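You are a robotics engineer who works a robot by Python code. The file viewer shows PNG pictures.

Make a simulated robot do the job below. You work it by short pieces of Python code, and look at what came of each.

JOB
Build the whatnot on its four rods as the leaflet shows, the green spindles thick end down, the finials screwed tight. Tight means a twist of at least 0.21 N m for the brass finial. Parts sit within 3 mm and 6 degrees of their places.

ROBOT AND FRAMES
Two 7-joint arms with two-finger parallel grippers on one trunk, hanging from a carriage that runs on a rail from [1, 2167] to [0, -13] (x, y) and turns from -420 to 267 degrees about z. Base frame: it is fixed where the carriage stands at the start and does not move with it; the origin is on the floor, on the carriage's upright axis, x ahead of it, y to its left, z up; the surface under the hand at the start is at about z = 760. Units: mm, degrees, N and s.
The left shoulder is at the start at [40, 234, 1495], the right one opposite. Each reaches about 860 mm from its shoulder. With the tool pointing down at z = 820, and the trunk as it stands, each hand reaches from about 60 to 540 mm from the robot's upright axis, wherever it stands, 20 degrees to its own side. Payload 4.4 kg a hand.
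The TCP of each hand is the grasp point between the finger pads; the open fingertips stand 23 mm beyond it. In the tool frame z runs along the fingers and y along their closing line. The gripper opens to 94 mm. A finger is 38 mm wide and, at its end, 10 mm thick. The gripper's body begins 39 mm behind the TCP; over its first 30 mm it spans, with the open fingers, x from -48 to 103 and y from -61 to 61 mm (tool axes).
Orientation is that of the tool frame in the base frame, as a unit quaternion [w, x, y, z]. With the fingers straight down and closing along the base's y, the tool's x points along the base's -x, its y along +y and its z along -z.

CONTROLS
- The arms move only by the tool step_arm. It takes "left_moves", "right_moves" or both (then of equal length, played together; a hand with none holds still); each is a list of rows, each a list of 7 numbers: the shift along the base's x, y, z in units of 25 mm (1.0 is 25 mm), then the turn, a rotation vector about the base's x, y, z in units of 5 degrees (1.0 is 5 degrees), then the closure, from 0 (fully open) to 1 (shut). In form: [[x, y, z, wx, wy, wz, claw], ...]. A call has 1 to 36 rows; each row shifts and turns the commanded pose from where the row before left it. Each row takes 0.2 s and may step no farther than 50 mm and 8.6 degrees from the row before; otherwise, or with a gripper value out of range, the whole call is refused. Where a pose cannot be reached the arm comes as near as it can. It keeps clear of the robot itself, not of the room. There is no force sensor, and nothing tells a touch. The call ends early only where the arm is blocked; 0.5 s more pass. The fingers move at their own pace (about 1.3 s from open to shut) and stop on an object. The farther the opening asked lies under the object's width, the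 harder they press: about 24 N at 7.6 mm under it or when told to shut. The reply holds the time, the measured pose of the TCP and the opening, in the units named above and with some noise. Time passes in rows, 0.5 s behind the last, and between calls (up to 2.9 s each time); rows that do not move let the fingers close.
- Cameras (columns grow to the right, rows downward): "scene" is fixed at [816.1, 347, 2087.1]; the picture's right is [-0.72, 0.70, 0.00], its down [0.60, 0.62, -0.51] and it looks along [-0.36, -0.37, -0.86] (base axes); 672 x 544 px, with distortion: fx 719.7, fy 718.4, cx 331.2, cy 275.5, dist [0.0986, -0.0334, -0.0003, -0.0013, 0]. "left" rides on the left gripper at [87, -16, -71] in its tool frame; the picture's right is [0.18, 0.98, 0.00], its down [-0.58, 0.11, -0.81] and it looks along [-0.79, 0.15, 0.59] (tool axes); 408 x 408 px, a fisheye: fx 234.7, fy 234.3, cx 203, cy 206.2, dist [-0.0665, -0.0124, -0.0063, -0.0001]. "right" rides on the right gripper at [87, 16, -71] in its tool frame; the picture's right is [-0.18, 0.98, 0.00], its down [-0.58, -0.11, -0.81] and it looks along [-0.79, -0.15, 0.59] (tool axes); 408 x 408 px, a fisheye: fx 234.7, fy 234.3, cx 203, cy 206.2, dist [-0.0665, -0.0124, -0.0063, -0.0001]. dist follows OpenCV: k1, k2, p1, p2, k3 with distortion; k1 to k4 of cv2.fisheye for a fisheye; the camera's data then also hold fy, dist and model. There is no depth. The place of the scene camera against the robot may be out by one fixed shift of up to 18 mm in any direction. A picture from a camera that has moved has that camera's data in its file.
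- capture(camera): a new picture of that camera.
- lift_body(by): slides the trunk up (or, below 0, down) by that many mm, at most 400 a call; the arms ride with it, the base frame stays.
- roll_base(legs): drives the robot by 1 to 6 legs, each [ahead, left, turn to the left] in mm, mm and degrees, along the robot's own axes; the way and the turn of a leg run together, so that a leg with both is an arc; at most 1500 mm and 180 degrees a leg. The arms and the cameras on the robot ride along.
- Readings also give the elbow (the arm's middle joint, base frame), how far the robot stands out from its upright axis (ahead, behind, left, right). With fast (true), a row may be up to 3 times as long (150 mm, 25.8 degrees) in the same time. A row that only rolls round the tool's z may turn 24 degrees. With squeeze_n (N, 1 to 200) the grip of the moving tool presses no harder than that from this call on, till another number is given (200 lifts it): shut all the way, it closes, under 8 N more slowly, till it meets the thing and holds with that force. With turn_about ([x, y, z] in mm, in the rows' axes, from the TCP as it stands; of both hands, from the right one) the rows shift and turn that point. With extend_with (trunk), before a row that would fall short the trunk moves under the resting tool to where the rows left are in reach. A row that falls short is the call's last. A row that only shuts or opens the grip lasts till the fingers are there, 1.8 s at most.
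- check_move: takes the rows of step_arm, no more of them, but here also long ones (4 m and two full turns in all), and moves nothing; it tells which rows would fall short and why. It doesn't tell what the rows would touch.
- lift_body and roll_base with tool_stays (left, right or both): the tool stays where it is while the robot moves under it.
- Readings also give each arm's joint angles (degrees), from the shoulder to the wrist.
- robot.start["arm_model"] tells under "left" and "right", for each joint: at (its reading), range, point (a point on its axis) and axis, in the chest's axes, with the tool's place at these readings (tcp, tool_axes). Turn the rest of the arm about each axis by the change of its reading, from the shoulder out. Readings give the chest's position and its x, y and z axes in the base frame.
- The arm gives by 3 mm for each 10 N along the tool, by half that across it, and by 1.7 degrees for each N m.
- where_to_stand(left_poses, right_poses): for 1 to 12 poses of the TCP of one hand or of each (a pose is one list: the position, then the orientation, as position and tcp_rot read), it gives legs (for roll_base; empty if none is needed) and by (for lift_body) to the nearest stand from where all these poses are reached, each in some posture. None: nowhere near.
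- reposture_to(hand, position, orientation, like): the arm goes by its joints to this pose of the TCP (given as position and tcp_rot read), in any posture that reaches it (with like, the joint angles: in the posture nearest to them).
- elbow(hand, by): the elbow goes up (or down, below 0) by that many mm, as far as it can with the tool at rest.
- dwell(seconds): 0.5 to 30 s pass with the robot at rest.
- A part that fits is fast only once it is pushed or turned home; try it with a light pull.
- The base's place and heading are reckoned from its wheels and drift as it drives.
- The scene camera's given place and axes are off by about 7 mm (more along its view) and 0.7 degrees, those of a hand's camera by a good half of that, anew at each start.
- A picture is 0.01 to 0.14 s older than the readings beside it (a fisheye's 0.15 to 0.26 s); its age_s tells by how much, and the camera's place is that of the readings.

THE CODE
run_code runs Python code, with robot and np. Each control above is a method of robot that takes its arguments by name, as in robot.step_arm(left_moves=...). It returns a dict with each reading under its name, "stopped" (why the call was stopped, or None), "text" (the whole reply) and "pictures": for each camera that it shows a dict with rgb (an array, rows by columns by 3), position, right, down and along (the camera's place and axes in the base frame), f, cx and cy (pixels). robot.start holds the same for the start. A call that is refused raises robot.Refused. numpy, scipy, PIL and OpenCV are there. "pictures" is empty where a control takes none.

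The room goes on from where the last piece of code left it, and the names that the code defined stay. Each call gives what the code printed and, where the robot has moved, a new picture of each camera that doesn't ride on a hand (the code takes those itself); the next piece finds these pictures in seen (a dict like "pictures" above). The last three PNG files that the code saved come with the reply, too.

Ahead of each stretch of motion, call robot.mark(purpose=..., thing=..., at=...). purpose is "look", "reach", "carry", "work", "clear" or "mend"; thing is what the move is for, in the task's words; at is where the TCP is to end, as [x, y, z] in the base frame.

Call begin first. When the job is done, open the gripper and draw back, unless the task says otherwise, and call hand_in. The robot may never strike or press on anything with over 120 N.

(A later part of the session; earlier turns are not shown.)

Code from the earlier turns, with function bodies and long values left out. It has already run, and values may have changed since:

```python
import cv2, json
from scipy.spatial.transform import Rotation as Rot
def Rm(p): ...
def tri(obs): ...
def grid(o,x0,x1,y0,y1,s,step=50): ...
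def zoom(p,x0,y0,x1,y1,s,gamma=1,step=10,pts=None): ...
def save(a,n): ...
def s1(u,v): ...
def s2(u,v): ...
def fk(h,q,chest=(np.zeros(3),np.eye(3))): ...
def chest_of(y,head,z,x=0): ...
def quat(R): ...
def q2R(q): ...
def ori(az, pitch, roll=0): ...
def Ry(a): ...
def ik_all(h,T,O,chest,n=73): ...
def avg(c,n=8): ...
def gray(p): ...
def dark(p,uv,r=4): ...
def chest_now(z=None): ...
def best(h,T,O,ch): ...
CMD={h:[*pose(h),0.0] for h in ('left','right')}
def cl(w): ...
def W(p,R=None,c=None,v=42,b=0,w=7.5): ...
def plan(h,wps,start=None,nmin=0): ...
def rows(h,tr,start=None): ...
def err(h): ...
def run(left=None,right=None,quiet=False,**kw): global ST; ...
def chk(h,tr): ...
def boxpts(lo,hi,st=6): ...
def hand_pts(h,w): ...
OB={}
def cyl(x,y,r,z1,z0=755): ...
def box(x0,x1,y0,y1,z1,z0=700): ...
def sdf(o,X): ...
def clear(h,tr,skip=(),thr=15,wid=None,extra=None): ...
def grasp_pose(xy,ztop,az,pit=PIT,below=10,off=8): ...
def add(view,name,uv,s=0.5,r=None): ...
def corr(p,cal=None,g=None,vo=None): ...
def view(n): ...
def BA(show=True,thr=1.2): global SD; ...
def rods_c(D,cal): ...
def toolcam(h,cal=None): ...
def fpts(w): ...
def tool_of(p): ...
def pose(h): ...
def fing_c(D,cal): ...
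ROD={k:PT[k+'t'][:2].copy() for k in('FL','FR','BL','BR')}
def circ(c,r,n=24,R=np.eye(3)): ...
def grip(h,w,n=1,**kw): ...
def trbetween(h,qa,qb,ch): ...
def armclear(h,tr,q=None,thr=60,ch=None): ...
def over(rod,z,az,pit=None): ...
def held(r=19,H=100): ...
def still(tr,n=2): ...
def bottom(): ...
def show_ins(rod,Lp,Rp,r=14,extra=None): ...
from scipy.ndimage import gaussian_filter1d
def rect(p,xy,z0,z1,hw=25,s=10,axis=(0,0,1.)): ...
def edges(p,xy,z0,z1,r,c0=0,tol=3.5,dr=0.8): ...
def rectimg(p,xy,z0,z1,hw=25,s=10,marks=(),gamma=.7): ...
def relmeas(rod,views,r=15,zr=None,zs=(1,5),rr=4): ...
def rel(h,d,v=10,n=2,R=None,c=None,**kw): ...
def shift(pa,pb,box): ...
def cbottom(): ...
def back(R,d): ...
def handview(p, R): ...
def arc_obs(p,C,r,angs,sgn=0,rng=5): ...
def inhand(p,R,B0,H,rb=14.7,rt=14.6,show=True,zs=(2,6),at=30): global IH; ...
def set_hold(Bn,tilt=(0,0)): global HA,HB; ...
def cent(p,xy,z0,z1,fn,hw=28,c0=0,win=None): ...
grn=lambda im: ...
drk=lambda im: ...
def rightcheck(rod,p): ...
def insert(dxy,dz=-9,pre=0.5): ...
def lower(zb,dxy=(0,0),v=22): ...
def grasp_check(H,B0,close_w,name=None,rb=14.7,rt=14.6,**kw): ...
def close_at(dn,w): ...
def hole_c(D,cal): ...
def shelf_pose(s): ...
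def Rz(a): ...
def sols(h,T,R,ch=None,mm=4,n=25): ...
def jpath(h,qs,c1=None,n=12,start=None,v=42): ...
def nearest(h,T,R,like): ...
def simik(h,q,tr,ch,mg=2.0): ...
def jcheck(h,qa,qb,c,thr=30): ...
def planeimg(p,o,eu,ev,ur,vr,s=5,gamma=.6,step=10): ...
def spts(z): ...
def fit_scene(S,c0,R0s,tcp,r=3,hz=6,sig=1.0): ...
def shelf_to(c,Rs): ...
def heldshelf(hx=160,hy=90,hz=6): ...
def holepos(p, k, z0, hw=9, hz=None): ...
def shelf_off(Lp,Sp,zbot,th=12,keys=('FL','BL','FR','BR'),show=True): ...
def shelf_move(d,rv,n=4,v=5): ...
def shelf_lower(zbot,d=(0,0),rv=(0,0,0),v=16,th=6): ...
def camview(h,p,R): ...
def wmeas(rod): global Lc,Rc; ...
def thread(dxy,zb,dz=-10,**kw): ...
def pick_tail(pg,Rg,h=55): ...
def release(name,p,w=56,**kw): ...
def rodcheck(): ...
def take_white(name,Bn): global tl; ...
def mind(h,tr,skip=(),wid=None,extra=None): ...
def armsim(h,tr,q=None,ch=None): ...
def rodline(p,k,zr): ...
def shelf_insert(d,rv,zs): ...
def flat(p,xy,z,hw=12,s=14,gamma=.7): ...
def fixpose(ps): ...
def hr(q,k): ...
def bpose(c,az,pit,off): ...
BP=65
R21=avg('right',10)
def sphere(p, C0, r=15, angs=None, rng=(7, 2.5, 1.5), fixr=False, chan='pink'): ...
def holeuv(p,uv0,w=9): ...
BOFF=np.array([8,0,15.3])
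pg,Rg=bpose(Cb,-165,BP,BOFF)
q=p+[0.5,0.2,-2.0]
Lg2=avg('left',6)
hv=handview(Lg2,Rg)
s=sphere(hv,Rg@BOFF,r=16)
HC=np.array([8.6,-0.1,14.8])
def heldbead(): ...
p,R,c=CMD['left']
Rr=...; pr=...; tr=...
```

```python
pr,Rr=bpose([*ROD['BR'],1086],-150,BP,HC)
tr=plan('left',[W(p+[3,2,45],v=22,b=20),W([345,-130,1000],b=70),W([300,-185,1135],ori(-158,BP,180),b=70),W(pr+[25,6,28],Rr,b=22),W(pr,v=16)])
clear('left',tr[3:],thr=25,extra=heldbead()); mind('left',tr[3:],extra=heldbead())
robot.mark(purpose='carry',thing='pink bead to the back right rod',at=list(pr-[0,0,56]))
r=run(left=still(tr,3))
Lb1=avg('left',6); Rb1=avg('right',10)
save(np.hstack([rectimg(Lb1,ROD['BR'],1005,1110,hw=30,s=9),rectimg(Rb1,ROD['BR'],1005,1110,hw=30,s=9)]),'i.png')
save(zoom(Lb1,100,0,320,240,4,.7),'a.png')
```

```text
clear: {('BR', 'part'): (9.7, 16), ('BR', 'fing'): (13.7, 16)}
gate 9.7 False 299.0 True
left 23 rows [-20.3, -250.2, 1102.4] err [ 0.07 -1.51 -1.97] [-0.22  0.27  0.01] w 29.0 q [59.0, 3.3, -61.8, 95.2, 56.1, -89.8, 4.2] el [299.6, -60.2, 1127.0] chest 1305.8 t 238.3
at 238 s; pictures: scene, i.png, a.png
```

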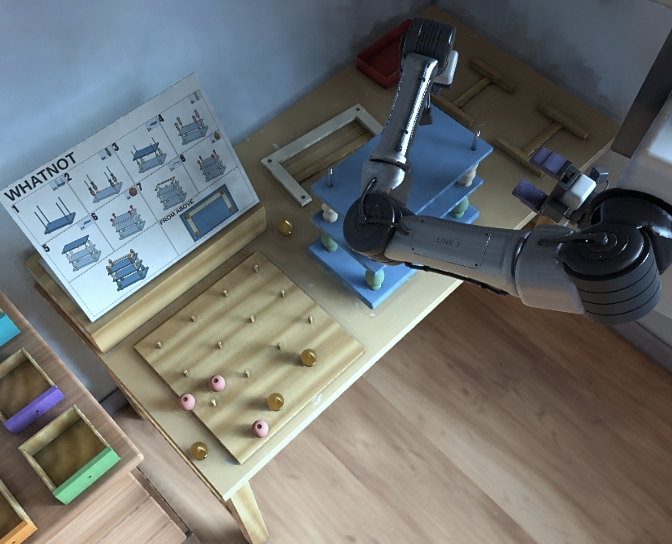

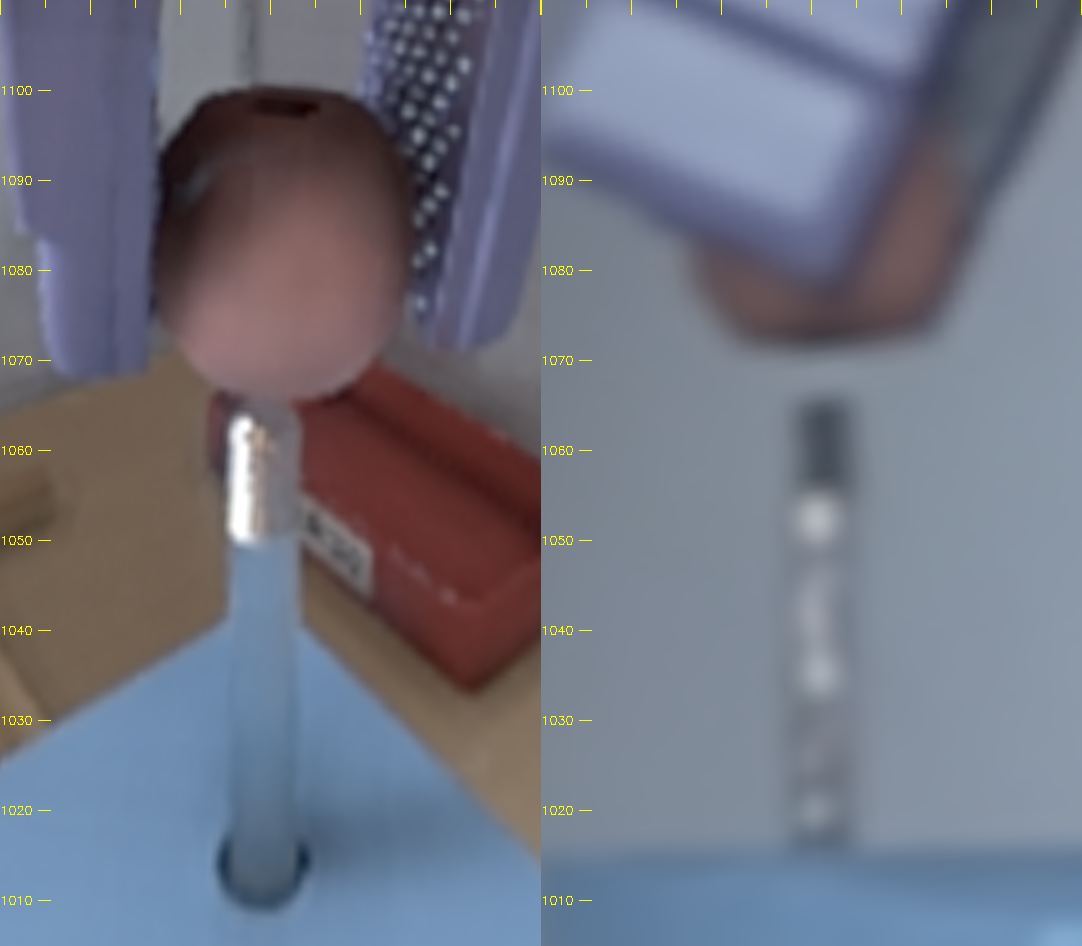

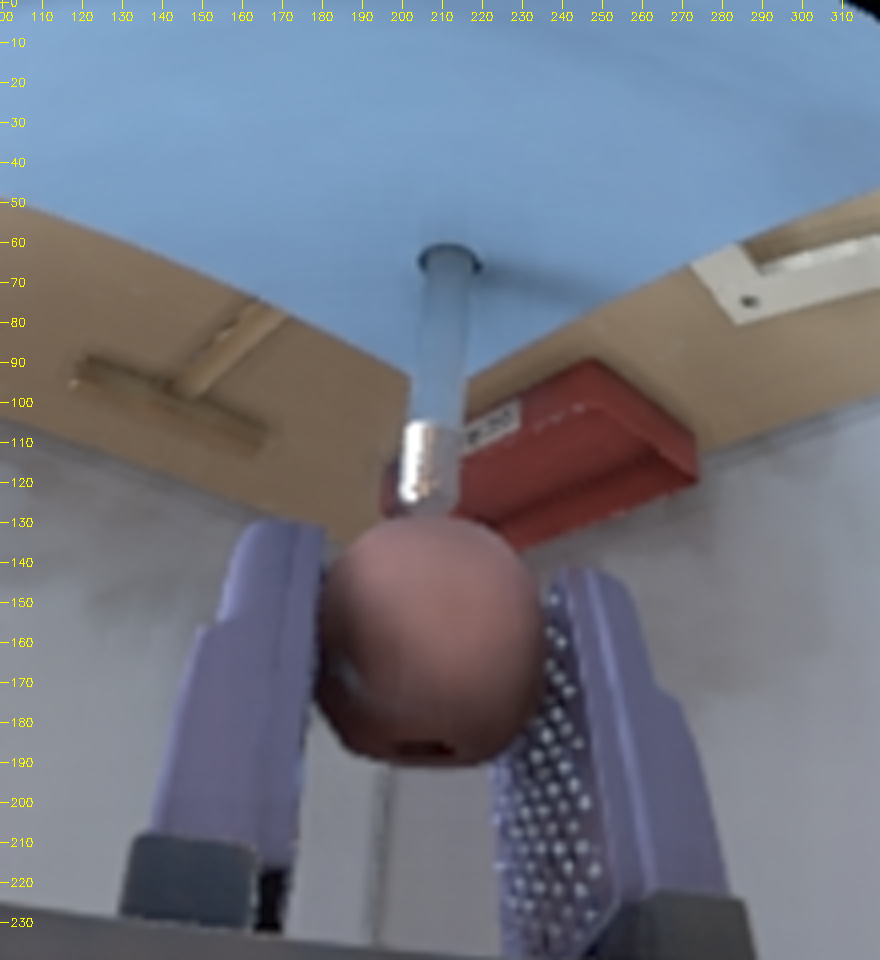

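```python
def pinkprof(p,xy,zs_,hw=24):
    im,us,zs,e=rect(p,xy,min(zs_)-1,max(zs_)+1,hw=hw); g=(im[...,0]-0.5*im[...,1]-0.5*im[...,2])/(im.mean(2)+10); out=[]
    for z in zs_:
        row=g[np.abs(zs-z)<.6].mean(0); i0=row.argmax(); hi=np.median(row[row>row.max()-.35*(row.max()-row.min())])
        l=i0
        bl=np.median(row[:20]); br=np.median(row[-20:])
        while l>0 and row[l]>(hi+bl)/2: l-=1
        r_=i0
        while r_<len(row)-1 and row[r_]>(hi+br)/2: r_+=1
        out.append((z,us[l],us[r_],(us[l]+us[r_])/2,(us[r_]-us[l])/2))
    return np.array(out),g,e
o,g,e=pinkprof(Rb1,ROD['BR'],np.arange(1072,1084,1.)); print(o,e)
im,us,zs,e=rect(Rb1,ROD['BR'],1050,1100,hw=24,s=14); g=(im[...,0]-0.5*im[...,1]-0.5*im[...,2])/(im.mean(2)+10)
a=np.repeat(np.clip((g+.25)/.55*255,0,255)[...,None],3,2).astype(np.uint8)
save(np.hstack([a,rectimg(Rb1,ROD['BR'],1050,1100,hw=24,s=14)]),'i.png')
print([edges(Rb1,ROD['BR'],a_,b_,4,dr=.8) for a_,b_ in ((1057,1064),(1040,1050),(1020,1035))])
print([edges(Lb1,ROD['BR'],a_,b_,4,dr=.8) for a_,b_ in ((1052,1061),(1040,1048),(1020,1035))])
print([edges(Lb1,ROD['BR'],z,z+2,r_,c0=1.5,dr=2.5) for z,r_ in ((1068,9),(1070,11),(1072,12.5),(1094,12),(1096,10))])
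```

```text
[[1072.     -9.6    11.5     0.95   10.55]
 [1073.     -9.     11.4     1.2    10.2 ]
 [1074.     -9.1    11.9     1.4    10.5 ]
 [1075.     -9.9    12.7     1.4    11.3 ]
 [1076.    -10.6    13.6     1.5    12.1 ]
 [1077.    -11.2    14.2     1.5    12.7 ]
 [1078.      2.9    14.9     8.9     6.  ]
 [1079.      4.     15.4     9.7     5.7 ]
 [1080.      4.8    15.6    10.2     5.4 ]
 [1081.      5.5    15.8    10.65    5.15]
 [1082.      5.9    16.2    11.05    5.15]
 [1083.      6.3    16.4    11.35    5.05]] [0.97 0.26]
[(1.299999999999983, 3.2, array([0.97, 0.26])), (2.1999999999999797, 3.2, array([0.97, 0.26])), (0.8499999999999845, 4.349999999999996, array([0.97, 0.26]))]
[(-0.5500000000000105, 4.049999999999997, array([ 0.62, -0.78])), (-0.6500000000000101, 4.049999999999997, array([ 0.62, -0.78])), (-0.8500000000000094, 3.849999999999998, array([ 0.62, -0.78]))]
[(1.1000000000000028, 9.49999999999999, array([ 0.62, -0.78])), (0.9500000000000028, 10.450000000000028, array([ 0.62, -0.78])), (4.150000000000006, 14.350000000000062, array([ 0.62, -0.78])), (2.5000000000000036, 13.400000000000055, array([ 0.62, -0.78])), (3.7000000000000046, 12.399999999999983, array([ 0.62, -0.78]))]
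at 238 s; pictures: i.png
```

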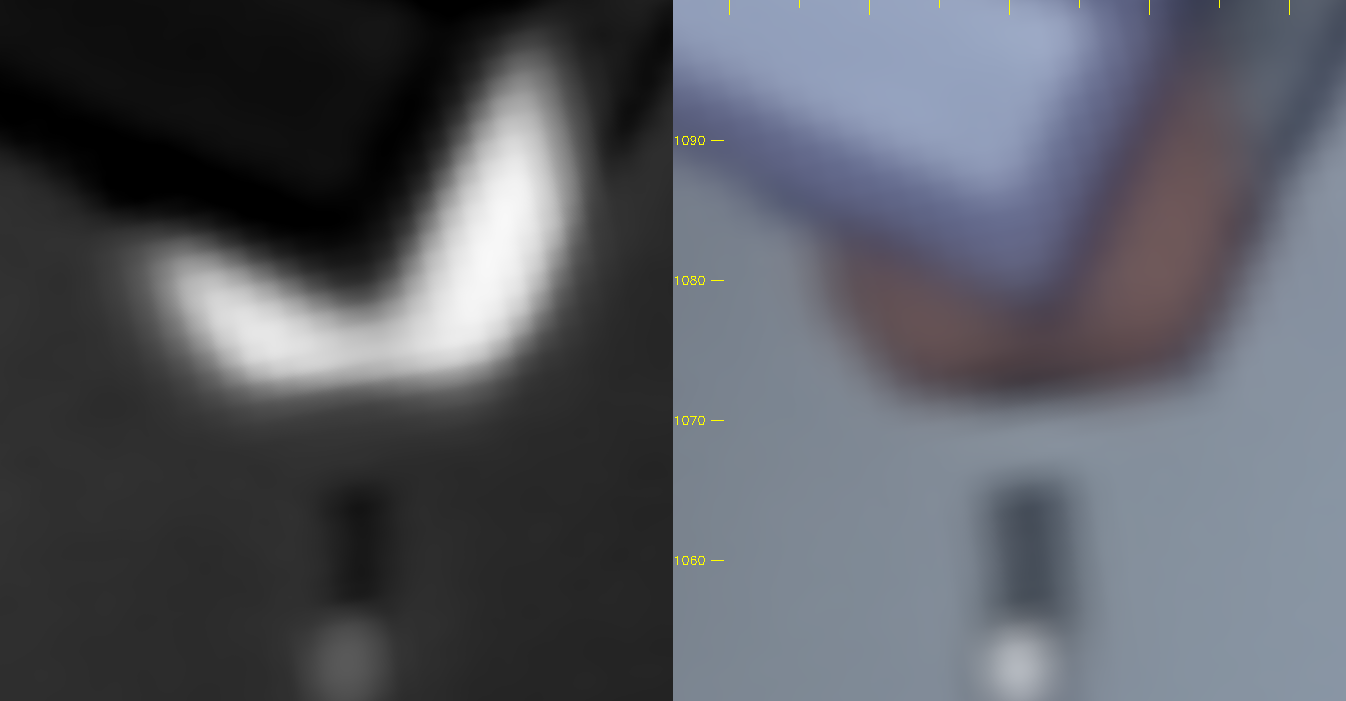

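```python
o,g,e=pinkprof(Lb1,ROD['BR'],np.arange(1067,1100,2.)); print(o.round(1))
hv=handview(Lb1,Rr); s=sphere(hv,Rr@HC,r=16); print(Rr.T@s['C'])
save(rectimg(Lb1,ROD['BR'],1050,1104,hw=22,s=20,gamma=.55),'i.png')
```

```text
[[1067.     8.3   16.8   12.6    4.3]
 [1069.   -13.1   14.3    0.6   13.7]
 [1071.   -12.9   13.     0.1   13. ]
 [1073.   -12.    15.     1.5   13.5]
 [1075.   -12.5   15.     1.3   13.8]
 [1077.   -12.8   15.1    1.2   14. ]
 [1079.   -12.8   15.7    1.5   14.3]
 [1081.   -12.8   15.7    1.5   14.3]
 [1083.   -12.7   16.4    1.9   14.6]
 [1085.   -12.4   16.1    1.9   14.3]
 [1087.   -11.9   16.1    2.1   14. ]
 [1089.    -7.8   16.7    4.5   12.3]
 [1091.    -7.3   15.8    4.3   11.6]
 [1093.   -11.7   14.8    1.6   13.3]
 [1095.   -10.2   13.4    1.6   11.8]
 [1097.    -8.6   11.3    1.4   10. ]
 [1099.    -6.8    8.8    1.     7.8]]
[ 9.65 -0.06 13.68]
at 238 s; pictures: i.png
```

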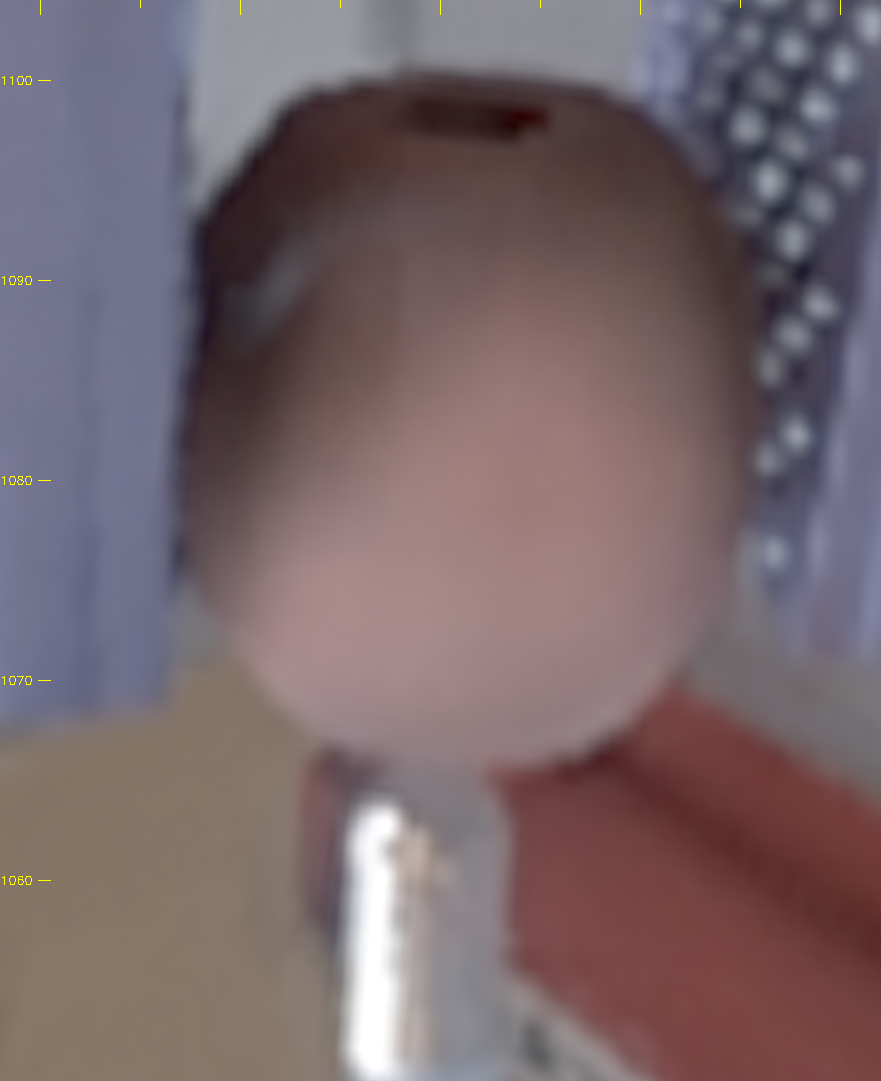

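```python
p,R,c=CMD['left']
r=run(left=still([(p+[-0.35,1.5,-1.5],R,c),(p+[-0.35,1.5,-4],R,c)],3))
Lb2=avg('left',6); Rb2=avg('right',10)
def bview(L,Rp,k,z0=1040,z1=1104):
    save(np.hstack([rectimg(L,ROD[k],z0,z1,hw=22,s=16,gamma=.55),rectimg(Rp,ROD[k],z0,z1,hw=22,s=16,gamma=.7)]),'i.png')
bview(Lb2,Rb2,'BR')
print(pinkprof(Rb2,ROD['BR'],np.arange(1069,1075,1.))[0].round(1))
print([edges(Lb2,ROD['BR'],a_,b_,4,dr=.8)[:2] for a_,b_ in ((1052,1058),(1040,1048),(1020,1035))])
```

```text
left 5 rows [-21.4, -248.2, 1097.7] err [-0.06 -1.54 -0.7 ] [-0.28  0.2   0.08] w 29.0 q [58.6, 3.3, -62.1, 95.2, 55.8, -89.5, 4.2] el [299.7, -59.2, 1124.7] chest 1305.8 t 239.4
[[1069.    -9.7   10.4    0.4   10.1]
 [1070.   -10.1   11.     0.5   10.6]
 [1071.   -11.    11.8    0.4   11.4]
 [1072.   -11.8   12.8    0.5   12.3]
 [1073.     2.    13.2    7.6    5.6]
 [1074.     3.4   13.9    8.7    5.3]]
[(-0.20000000000001172, 4.099999999999997), (-0.30000000000001137, 4.099999999999997), (-0.400000000000011, 3.6999999999999984)]
at 239 s; pictures: scene, i.png
```

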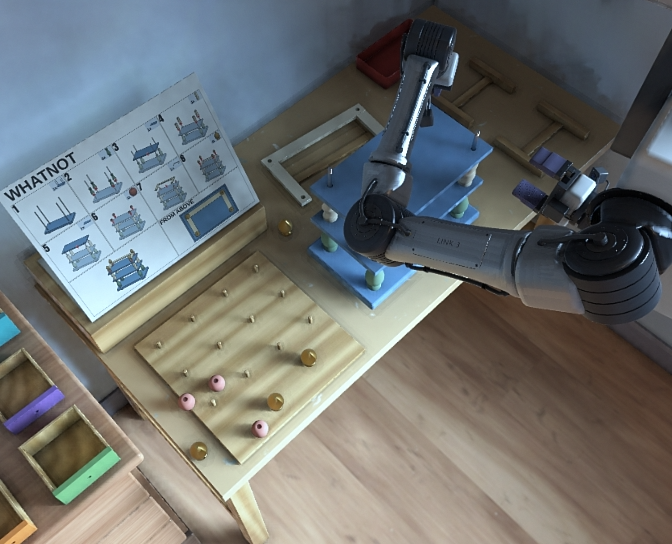

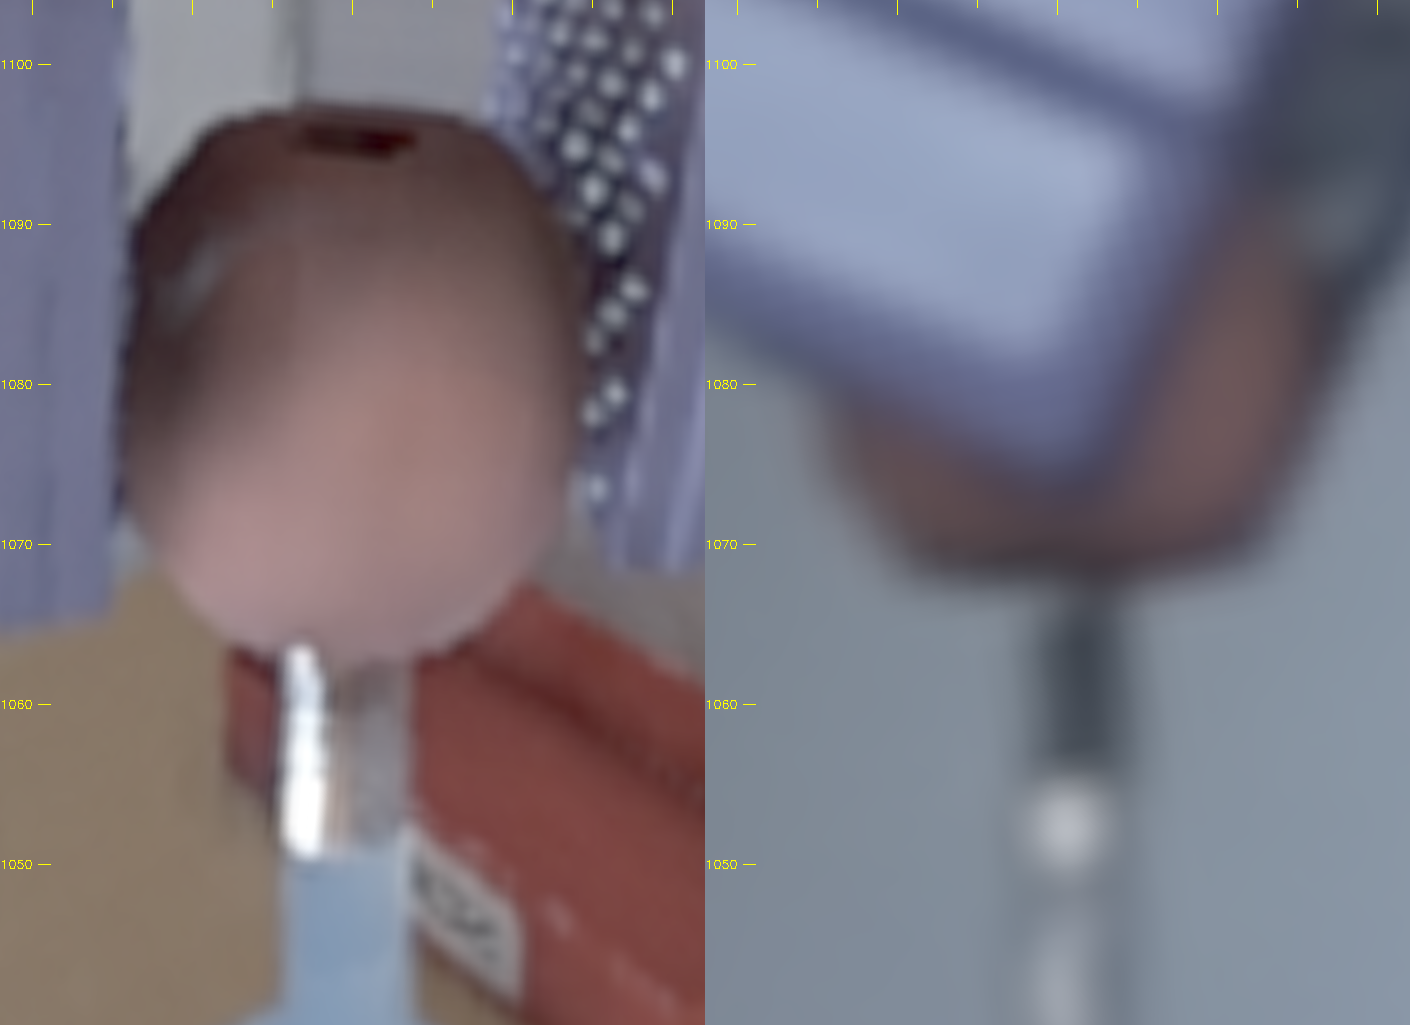

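```python
p,R,c=CMD['left']; d=np.array([.65,.4])
r=run(left=still([(p+[*d,z],R,c) for z in (0,-1,-3,-6,-10,-13,-15,-17,-18.5)],2))
Lb3=avg('left',4); Rb3=avg('right',8)
bview(Lb3,Rb3,'BR',1020,1084)
def slip(La,Lb): 
    a=holeuv(La,(204,186),5); b=holeuv(Lb,(204,186),5); sa=sphere(handview(La,Rr),Rr@HC,r=16)['C']; sb=sphere(handview(Lb,Rr),Rr@HC,r=16)['C']; print('hole',a,b,'centre shift',sb-sa)
slip(Lb2,Lb3)
```

```text
left 11 rows [-21.5, -248.3, 1083.0] err [-0.44 -1.93  2.66] [-0.21  0.43 -0.11] w 29.0 q [57.4, 3.8, -62.7, 94.9, 54.9, -88.1, 3.5] el [303.5, -57.3, 1114.7] chest 1305.9 t 241.7
hole [205.39 186.85] [205.36 186.87] centre shift [-0.05  0.07 -0.12]
at 242 s; pictures: scene, i.png
```

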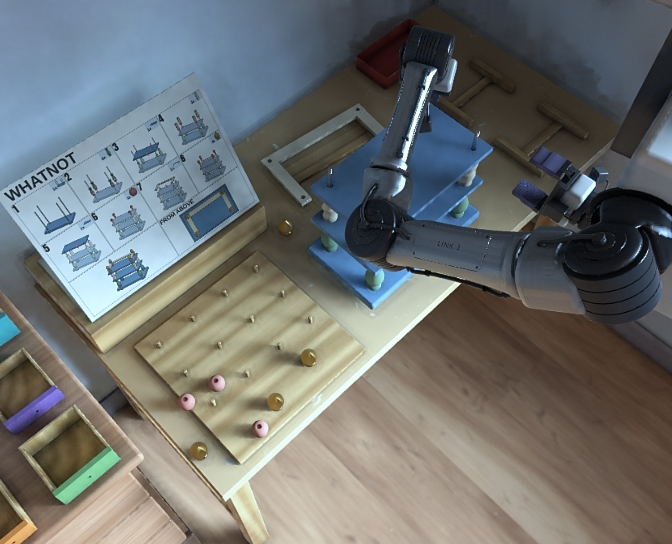

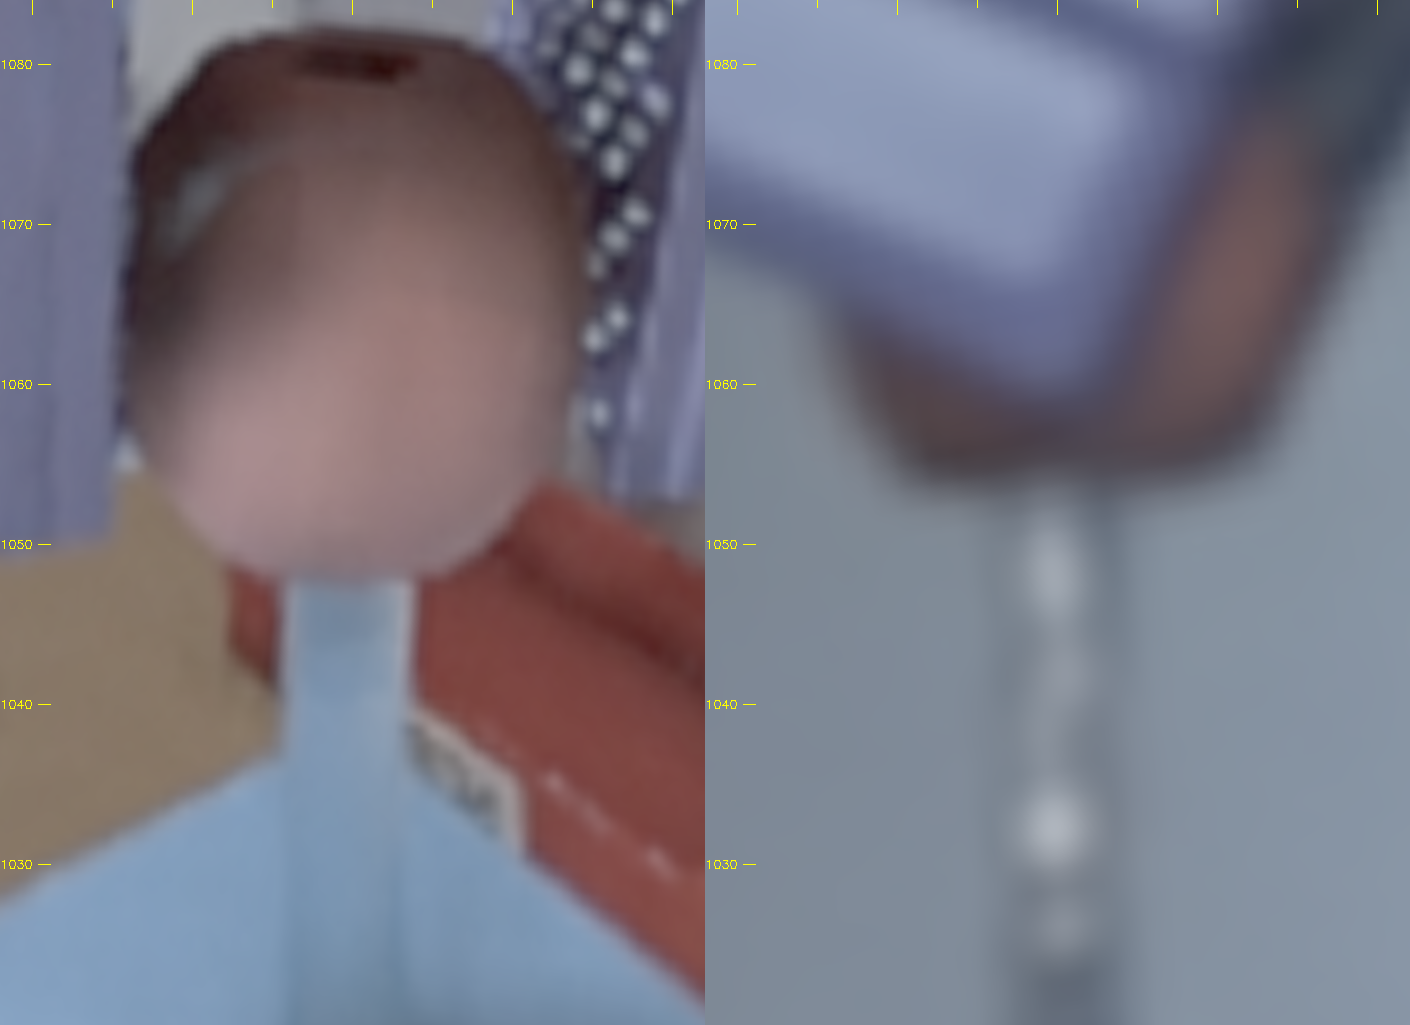

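```python
RF=fixpose([R21,Rb1,Rb2,Rb3])
save(np.hstack([rectimg(q,ROD['BR'],1015,1095,hw=20,s=10,gamma=.8) for q in RF]),'i.png')
for q,z in zip(RF[1:],(1073,1069,1055)):
    o=pinkprof(q,ROD['BR'],np.arange(z,z+5,1.))[0]; print(o[:,1:4].round(1).T)
for q in RF:
    im,us,zs,e=rect(q,ROD['BR'],1018,1050,hw=12); g=im.mean(2).mean(0); bg=np.interp(us,[-11,11],[g[:20].mean(),g[-20:].mean()]); print(np.round((g-bg)[40:201:10],0))
```

```text
[[ -9.3  -9.5 -10.4 -11.1 -11.6]
 [ 11.2  11.7  12.5  13.4  14. ]
 [  1.    1.1   1.1   1.2   1.2]]
[[-10.  -10.5 -11.4 -12.1   2. ]
 [ 10.1  10.9  11.6  12.5  13. ]
 [  0.1   0.2   0.1   0.2   7.5]]
[[ -9.8  -9.5  -9.9 -10.6   4.2]
 [ 11.   11.4  12.1  13.2  13.9]
 [  0.6   1.    1.1   1.3   9.1]]
[ -0.  -0.  -1.  -3.  -8. -11. -11.  -4.  -1.  -8. -18. -24. -22. -13.  -6.  -2.  -0.]
[ -0.  -0.  -1.  -3.  -7. -11. -11.  -4.   1.  -2.  -9. -15. -15. -10.  -5.  -2.  -0.]
[ -0.  -1.  -1.  -3.  -8. -11. -10.  -2.   3.  -2. -13. -20. -20. -13.  -6.  -2.  -0.]
[ -0.  -0.  -0.  -1.  -4.  -9. -12.  -9.  -2.   1.  -6. -15. -19. -15.  -8.  -3.  -0.]
at 242 s; pictures: i.png
```

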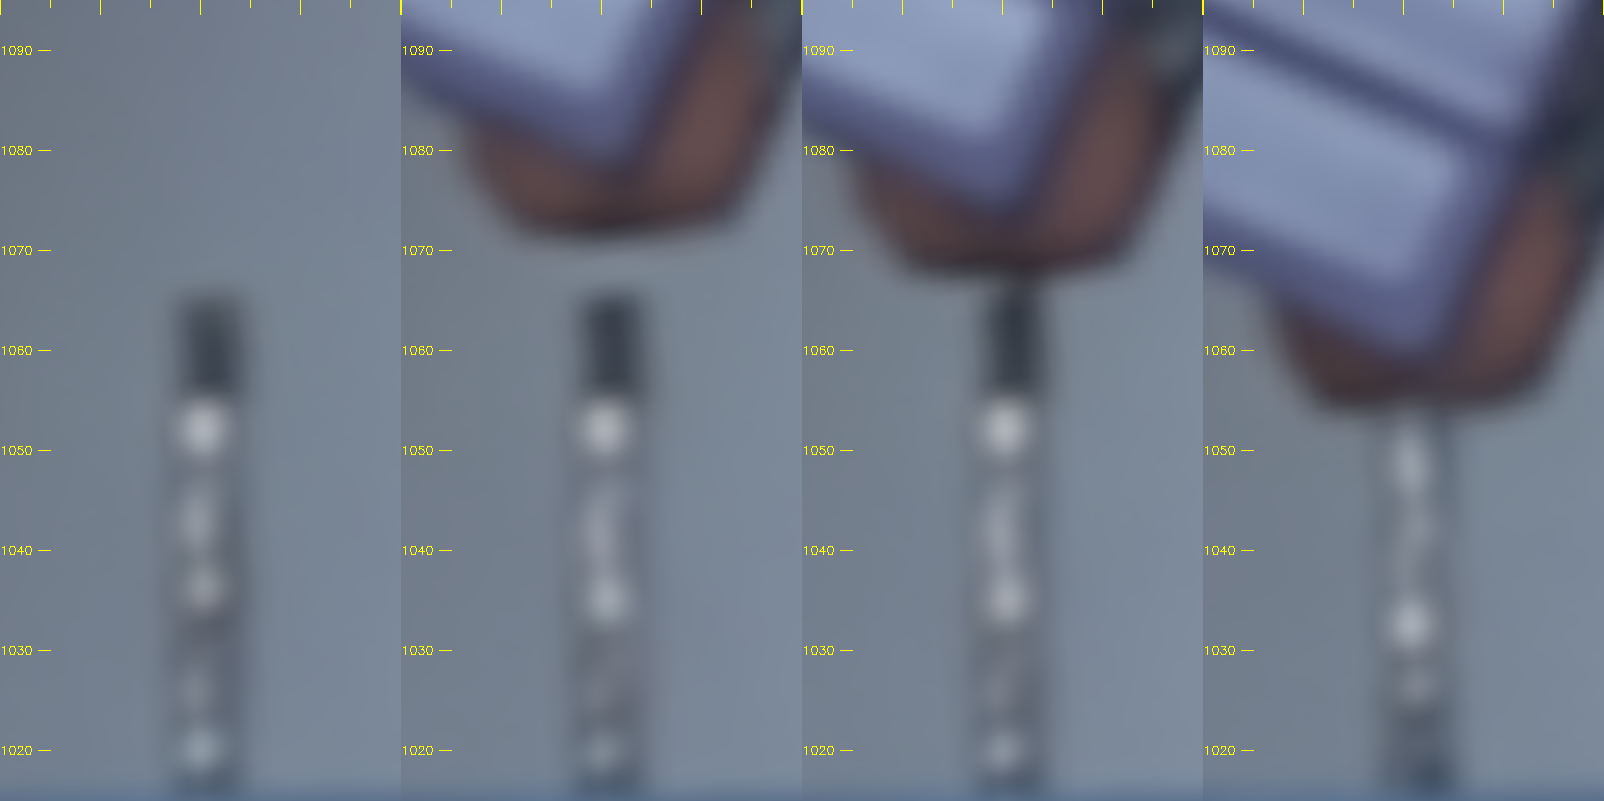

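```python
for nm,bx in (('FRrod',(192,52,247,72)),('BRrod',(222,20,240,34)),('white FR',(268,42,330,82)),('white BR',(258,15,305,40)),('leaflet',(214,88,246,135)),('shelfcorner',(240,30,268,50))):
    try: print(nm,np.round(shift(Rb2,Rb3,bx),2),np.round(shift(Rb1,Rb2,bx),2))
    except Exception as ex: print(nm,ex)
```

```text
FRrod setting an array element with a sequence. The requested array has an inhomogeneous shape after 1 dimensions. The detected shape was (2,) + inhomogeneous part.
BRrod setting an array element with a sequence. The requested array has an inhomogeneous shape after 1 dimensions. The detected shape was (2,) + inhomogeneous part.
white FR setting an array element with a sequence. The requested array has an inhomogeneous shape after 1 dimensions. The detected shape was (2,) + inhomogeneous part.
white BR setting an array element with a sequence. The requested array has an inhomogeneous shape after 1 dimensions. The detected shape was (2,) + inhomogeneous part.
leaflet setting an array element with a sequence. The requested array has an inhomogeneous shape after 1 dimensions. The detected shape was (2,) + inhomogeneous part.
shelfcorner setting an array element with a sequence. The requested array has an inhomogeneous shape after 1 dimensions. The detected shape was (2,) + inhomogeneous part.
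at 242 s; pictures: none, as the robot has not moved
```

```python
for nm,bx in (('FRrod',(192,52,247,72)),('BRrod',(222,20,240,34)),('white FR',(268,42,330,82)),('white BR',(258,15,305,40)),('leaflet',(214,88,246,135)),('shelfcorner',(240,30,268,50))):
    print(nm,shift(Rb2,Rb3,bx),shift(Rb1,Rb2,bx))
```

```text
FRrod (array([-0.24,  0.68], dtype=float32), 0.95) (array([-0.1 , -0.08], dtype=float32), 0.99)
BRrod (array([ 2.72, -0.03], dtype=float32), 0.86) (array([-0.07,  0.05], dtype=float32), 0.97)
white FR (array([-0.01,  0.68], dtype=float32), 1.0) (array([-0.05, -0.03], dtype=float32), 1.0)
white BR (array([-0.31,  0.28], dtype=float32), 0.92) (array([0.02, 0.01], dtype=float32), 1.0)
leaflet (array([0.04, 0.27], dtype=float32), 0.91) (array([-0.03,  0.01], dtype=float32), 0.99)
shelfcorner (array([0.  , 0.63], dtype=float32), 0.99) (array([-0.03, -0.03], dtype=float32), 1.0)
at 242 s; pictures: none, as the robot has not moved
```

```python
robot.mark(purpose='work',thing='pink bead: ease it over the shoulder of the rod',at=list(CMD['left'][0]))
p,R,c=CMD['left']; u=np.array([.68,.73,0])
r=run(left=still([(p+u*t+[0,0,z],R,c) for t,z in ((.1,2.2),(.4,2.4),(.8,2.2),(1.2,2),(1.4,1.8),(1.0,1.0),(.7,0))],2))
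Lb4=avg('left',4); Rb4=avg('right',8)
bview(Lb4,Rb4,'BR',1020,1084); slip(Lb2,Lb4)
```

```text
left 9 rows [-21.5, -248.4, 1083.0] err [-0.51 -2.28  3.14] [-0.04  0.09 -0.16] w 29.0 q [57.5, 3.6, -62.8, 94.7, 55.0, -88.3, 3.5] el [300.0, -55.7, 1115.2] chest 1305.8 t 243.6
hole [205.39 186.85] [203.87 186.72] centre shift [0.43 0.07 0.1 ]
at 244 s; pictures: scene, i.png
```

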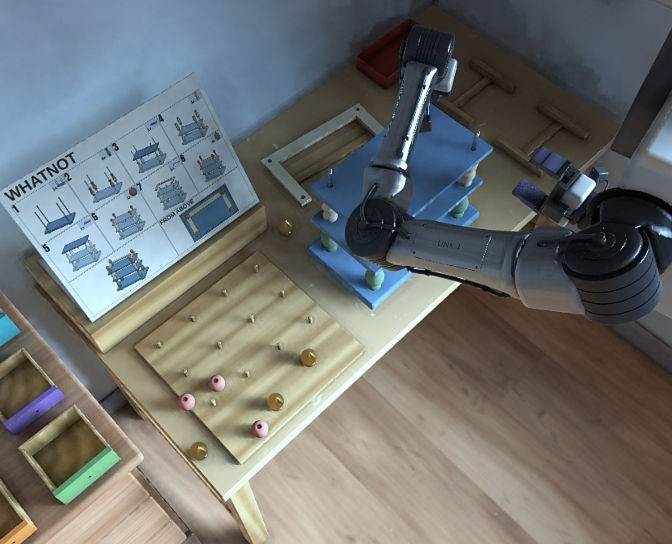

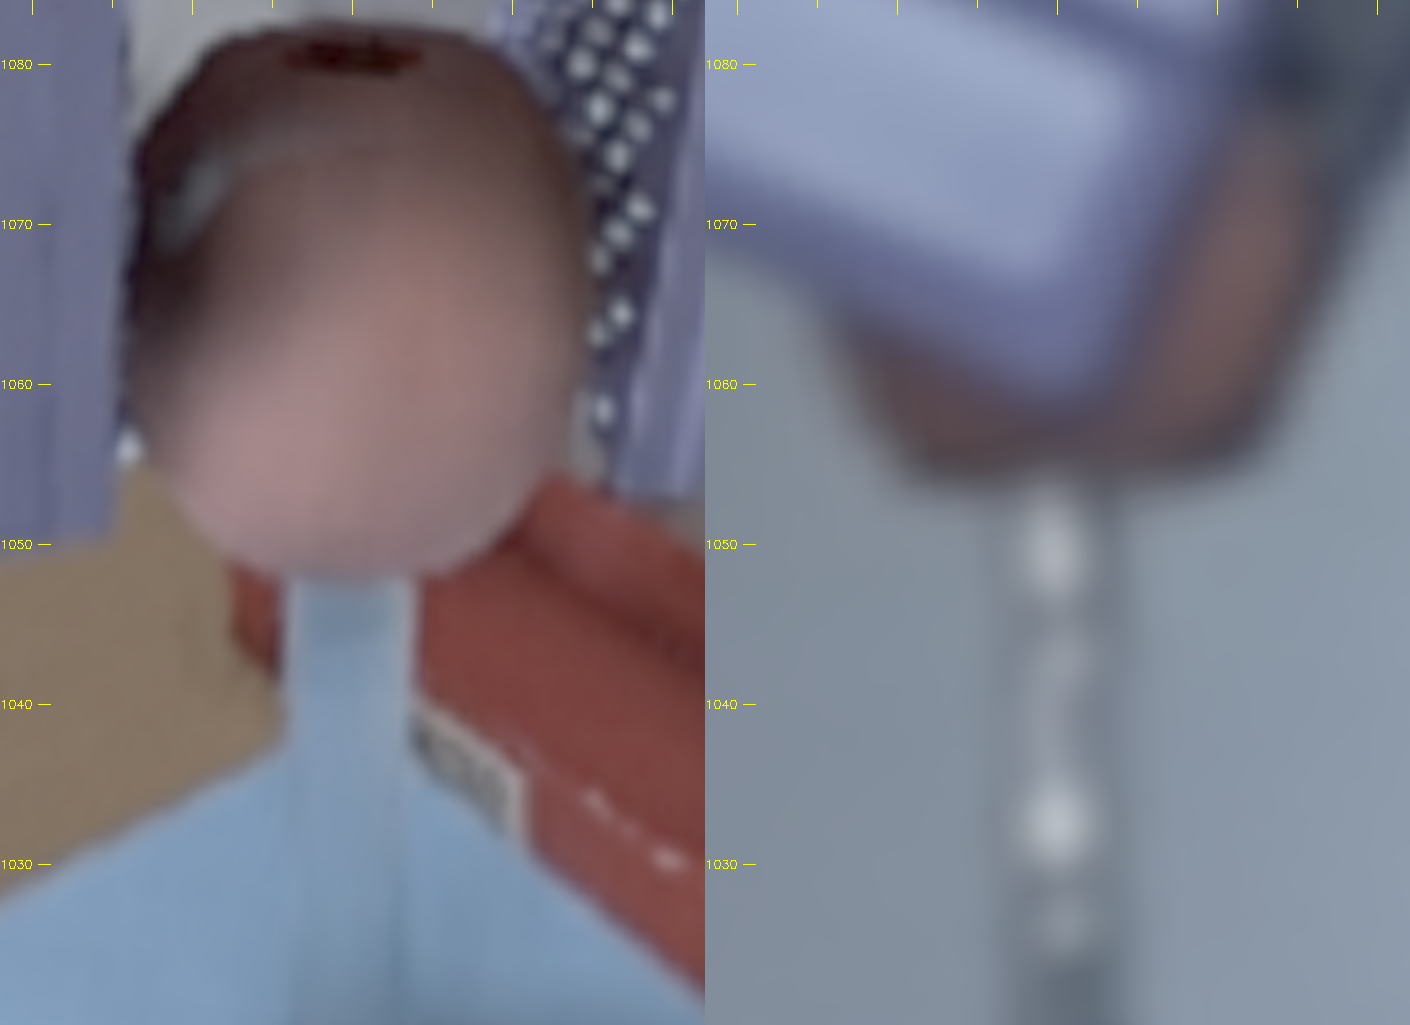

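```python
def chroma(p,xy,zs_,hw=24):
    im,us,zs,e=rect(p,xy,min(zs_)-1,max(zs_)+1,hw=hw); g=im[...,0]-0.85*im[...,1]; out=[]
    for z in zs_:
        row=g[np.abs(zs-z)<.6].mean(0); d=gaussian_filter1d(row,6,order=1); m=(us<-6)&(us>-17); l=us[m][d[m].argmax()]; m=(us>7)&(us<19); r_=us[m][d[m].argmin()]
        lum=gaussian_filter1d(im.mean(2)[np.abs(zs-z)<.6].mean(0),6,order=1); m=(us<-6)&(us>-17); ll=us[m][lum[m].argmin()];  m=(us>7)&(us<19); rl=us[m][lum[m].argmax()]
        out.append((z,l,r_,(l+r_)/2,ll,rl))
    return np.array(out)
RF=fixpose([R21,Rb1,Rb2,Rb3,Rb4])
for q,z in zip(RF[1:],(1073,1069,1055,1055)): print(chroma(q,ROD['BR'],np.arange(z,z+9,1.)).round(1).T)
ims=[]
for q,z in zip(RF[1:4],(1072,1068,1054)):
    im,us,zs,e=rect(q,ROD['BR'],z-15,z+25,hw=20,s=13); g=im[...,0]-0.85*im[...,1]; a=np.ascontiguousarray(np.repeat(np.clip(g/32*255,0,255)[...,None],3,2).astype(np.uint8))
    for u in range(-20,21,5): cv2.line(a,((u+20)*13,0),((u+20)*13,520),(255,255,0) if u else (255,0,0),1)
    ims.append(a)
save(np.hstack(ims),'i.png')
```

```text
[[1073.  1074.  1075.  1076.  1077.  1078.  1079.  1080.  1081. ]
 [  -8.8   -8.8   -9.1  -11.   -11.2  -11.6  -12.   -12.1  -13.8]
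 [  11.1   11.4   11.9   12.2   13.2   13.4   13.6   14.3   14.5]
 [   1.2    1.3    1.4    0.6    1.     0.9    0.8    1.1    0.4]
 [  -9.2  -10.7  -11.2  -12.   -13.   -13.5  -13.8  -14.   -14.1]
 [  13.9   14.    14.3   15.1   15.4   16.1   16.4   16.6   17.4]]
[[1069.  1070.  1071.  1072.  1073.  1074.  1075.  1076.  1077. ]
 [ -13.5  -13.9  -11.8  -12.1  -12.5  -12.6  -12.9  -13.1  -17. ]
 [   9.7   10.1   10.7   11.1   12.2   12.3   12.5   13.3   13.5]
 [  -1.9   -1.9   -0.5   -0.5   -0.1   -0.1   -0.2    0.1   -1.7]
 [ -10.2  -11.5  -12.   -12.5  -14.1  -14.6  -14.9  -15.1  -15.2]
 [  12.7   12.9   13.2   14.1   14.4   15.2   15.5   15.8   16.4]]
[[1055.  1056.  1057.  1058.  1059.  1060.  1061.  1062.  1063. ]
 [ -12.4  -12.6   -8.    -9.5  -11.1  -13.7  -13.6  -14.   -14.3]
 [  10.1   10.3   11.3   11.7   12.8   13.    14.    14.3   14.4]
 [  -1.1   -1.1    1.7    1.1    0.9   -0.3    0.2    0.2    0.1]
 [  -9.4   -9.7  -10.8  -11.6  -11.9  -12.2  -12.5  -13.4  -13.8]
 [  13.6   13.7   14.5   14.8   15.1   15.8   16.1   16.4   17.1]]
[[1055.  1056.  1057.  1058.  1059.  1060.  1061.  1062.  1063. ]
 [ -12.6  -13.3   -9.6   -9.7   -9.9  -13.9  -13.8  -14.3  -14.6]
 [  10.1   10.4   11.2   11.6   12.2   12.8   13.1   14.    14.2]
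 [  -1.2   -1.4    0.8    1.     1.2   -0.5   -0.3   -0.1   -0.2]
 [  -9.4   -9.6  -11.1  -11.7  -12.   -12.3  -13.1  -13.7  -13.9]
 [  13.4   13.6   14.4   14.8   15.1   15.8   16.1   16.4   17.1]]
at 244 s; pictures: i.png
```

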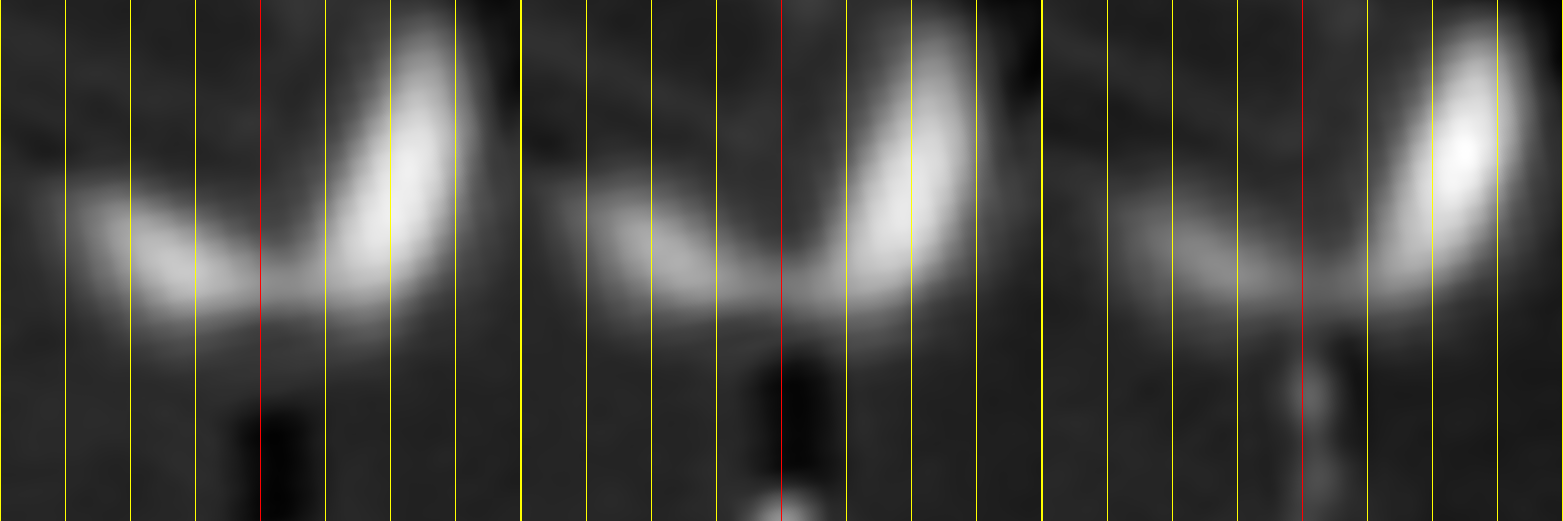

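```python
robot.mark(purpose='mend',thing='pink bead: centre it on the rod',at=list(CMD['left'][0]+[.7,.5,5]))
p,R,c=CMD['left']
r=run(left=still([(p+[0,0,3.5],R,c),(p+[.4,.25,6],R,c),(p+[.75,.45,6],R,c),(p+[.75,.45,5.2],R,c)],3))
Lb5=avg('left',4); Rb5=avg('right',10)
bview(Lb5,Rb5,'BR',1020,1084)
RF=fixpose([R21,Rb1,Rb2,Rb3,Rb4,Rb5]); print(chroma(RF[-1],ROD['BR'],np.arange(1056,1066,1.)).round(1).T)
for q in (RF[0],RF[-1]):
    im,us,zs,e=rect(q,ROD['BR'],1018,1050,hw=12); g=im.mean(2).mean(0); bg=np.interp(us,[-11,11],[g[:20].mean(),g[-20:].mean()]); print(np.round((g-bg)[40:201:10],0))
print(shift(R21,Rb5,(268,42,330,82)))
```

```text
left 7 rows [-19.8, -246.3, 1084.6] err [-1.14 -1.66 -1.33] [ 0.16 -0.   -0.01] w 29.0 q [57.5, 3.8, -62.8, 95.1, 55.0, -88.6, 3.7] el [299.7, -56.5, 1114.8] chest 1305.8 t 245.1
[[1056.  1057.  1058.  1059.  1060.  1061.  1062.  1063.  1064.  1065. ]
 [ -11.2   -9.6   -8.2   -8.1  -10.   -12.   -12.2  -14.2  -14.6  -16.2]
 [  12.1   12.5   13.    13.3   14.1   14.4   14.7   15.5   15.7   15.8]
 [   0.5    1.5    2.4    2.6    2.1    1.2    1.3    0.7    0.6   -0.2]
 [  -7.9   -9.2   -9.8  -10.2  -11.3  -12.   -12.3  -12.5  -12.7  -13. ]
 [  15.    15.3   16.    16.3   16.5   17.2   17.5   17.8   18.5   18.8]]
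[ -0.  -0.  -1.  -4.  -9. -12.  -9.  -2.  -2. -10. -20. -24. -20. -11.  -5.  -1.  -0.]
[ -0.  -0.  -1.  -2.  -6. -11. -12.  -7.  -1.  -3. -13. -22. -24. -17.  -8.  -3.  -0.]
(array([-0.1,  0.6], dtype=float32), 0.99)
at 245 s; pictures: scene, i.png
```

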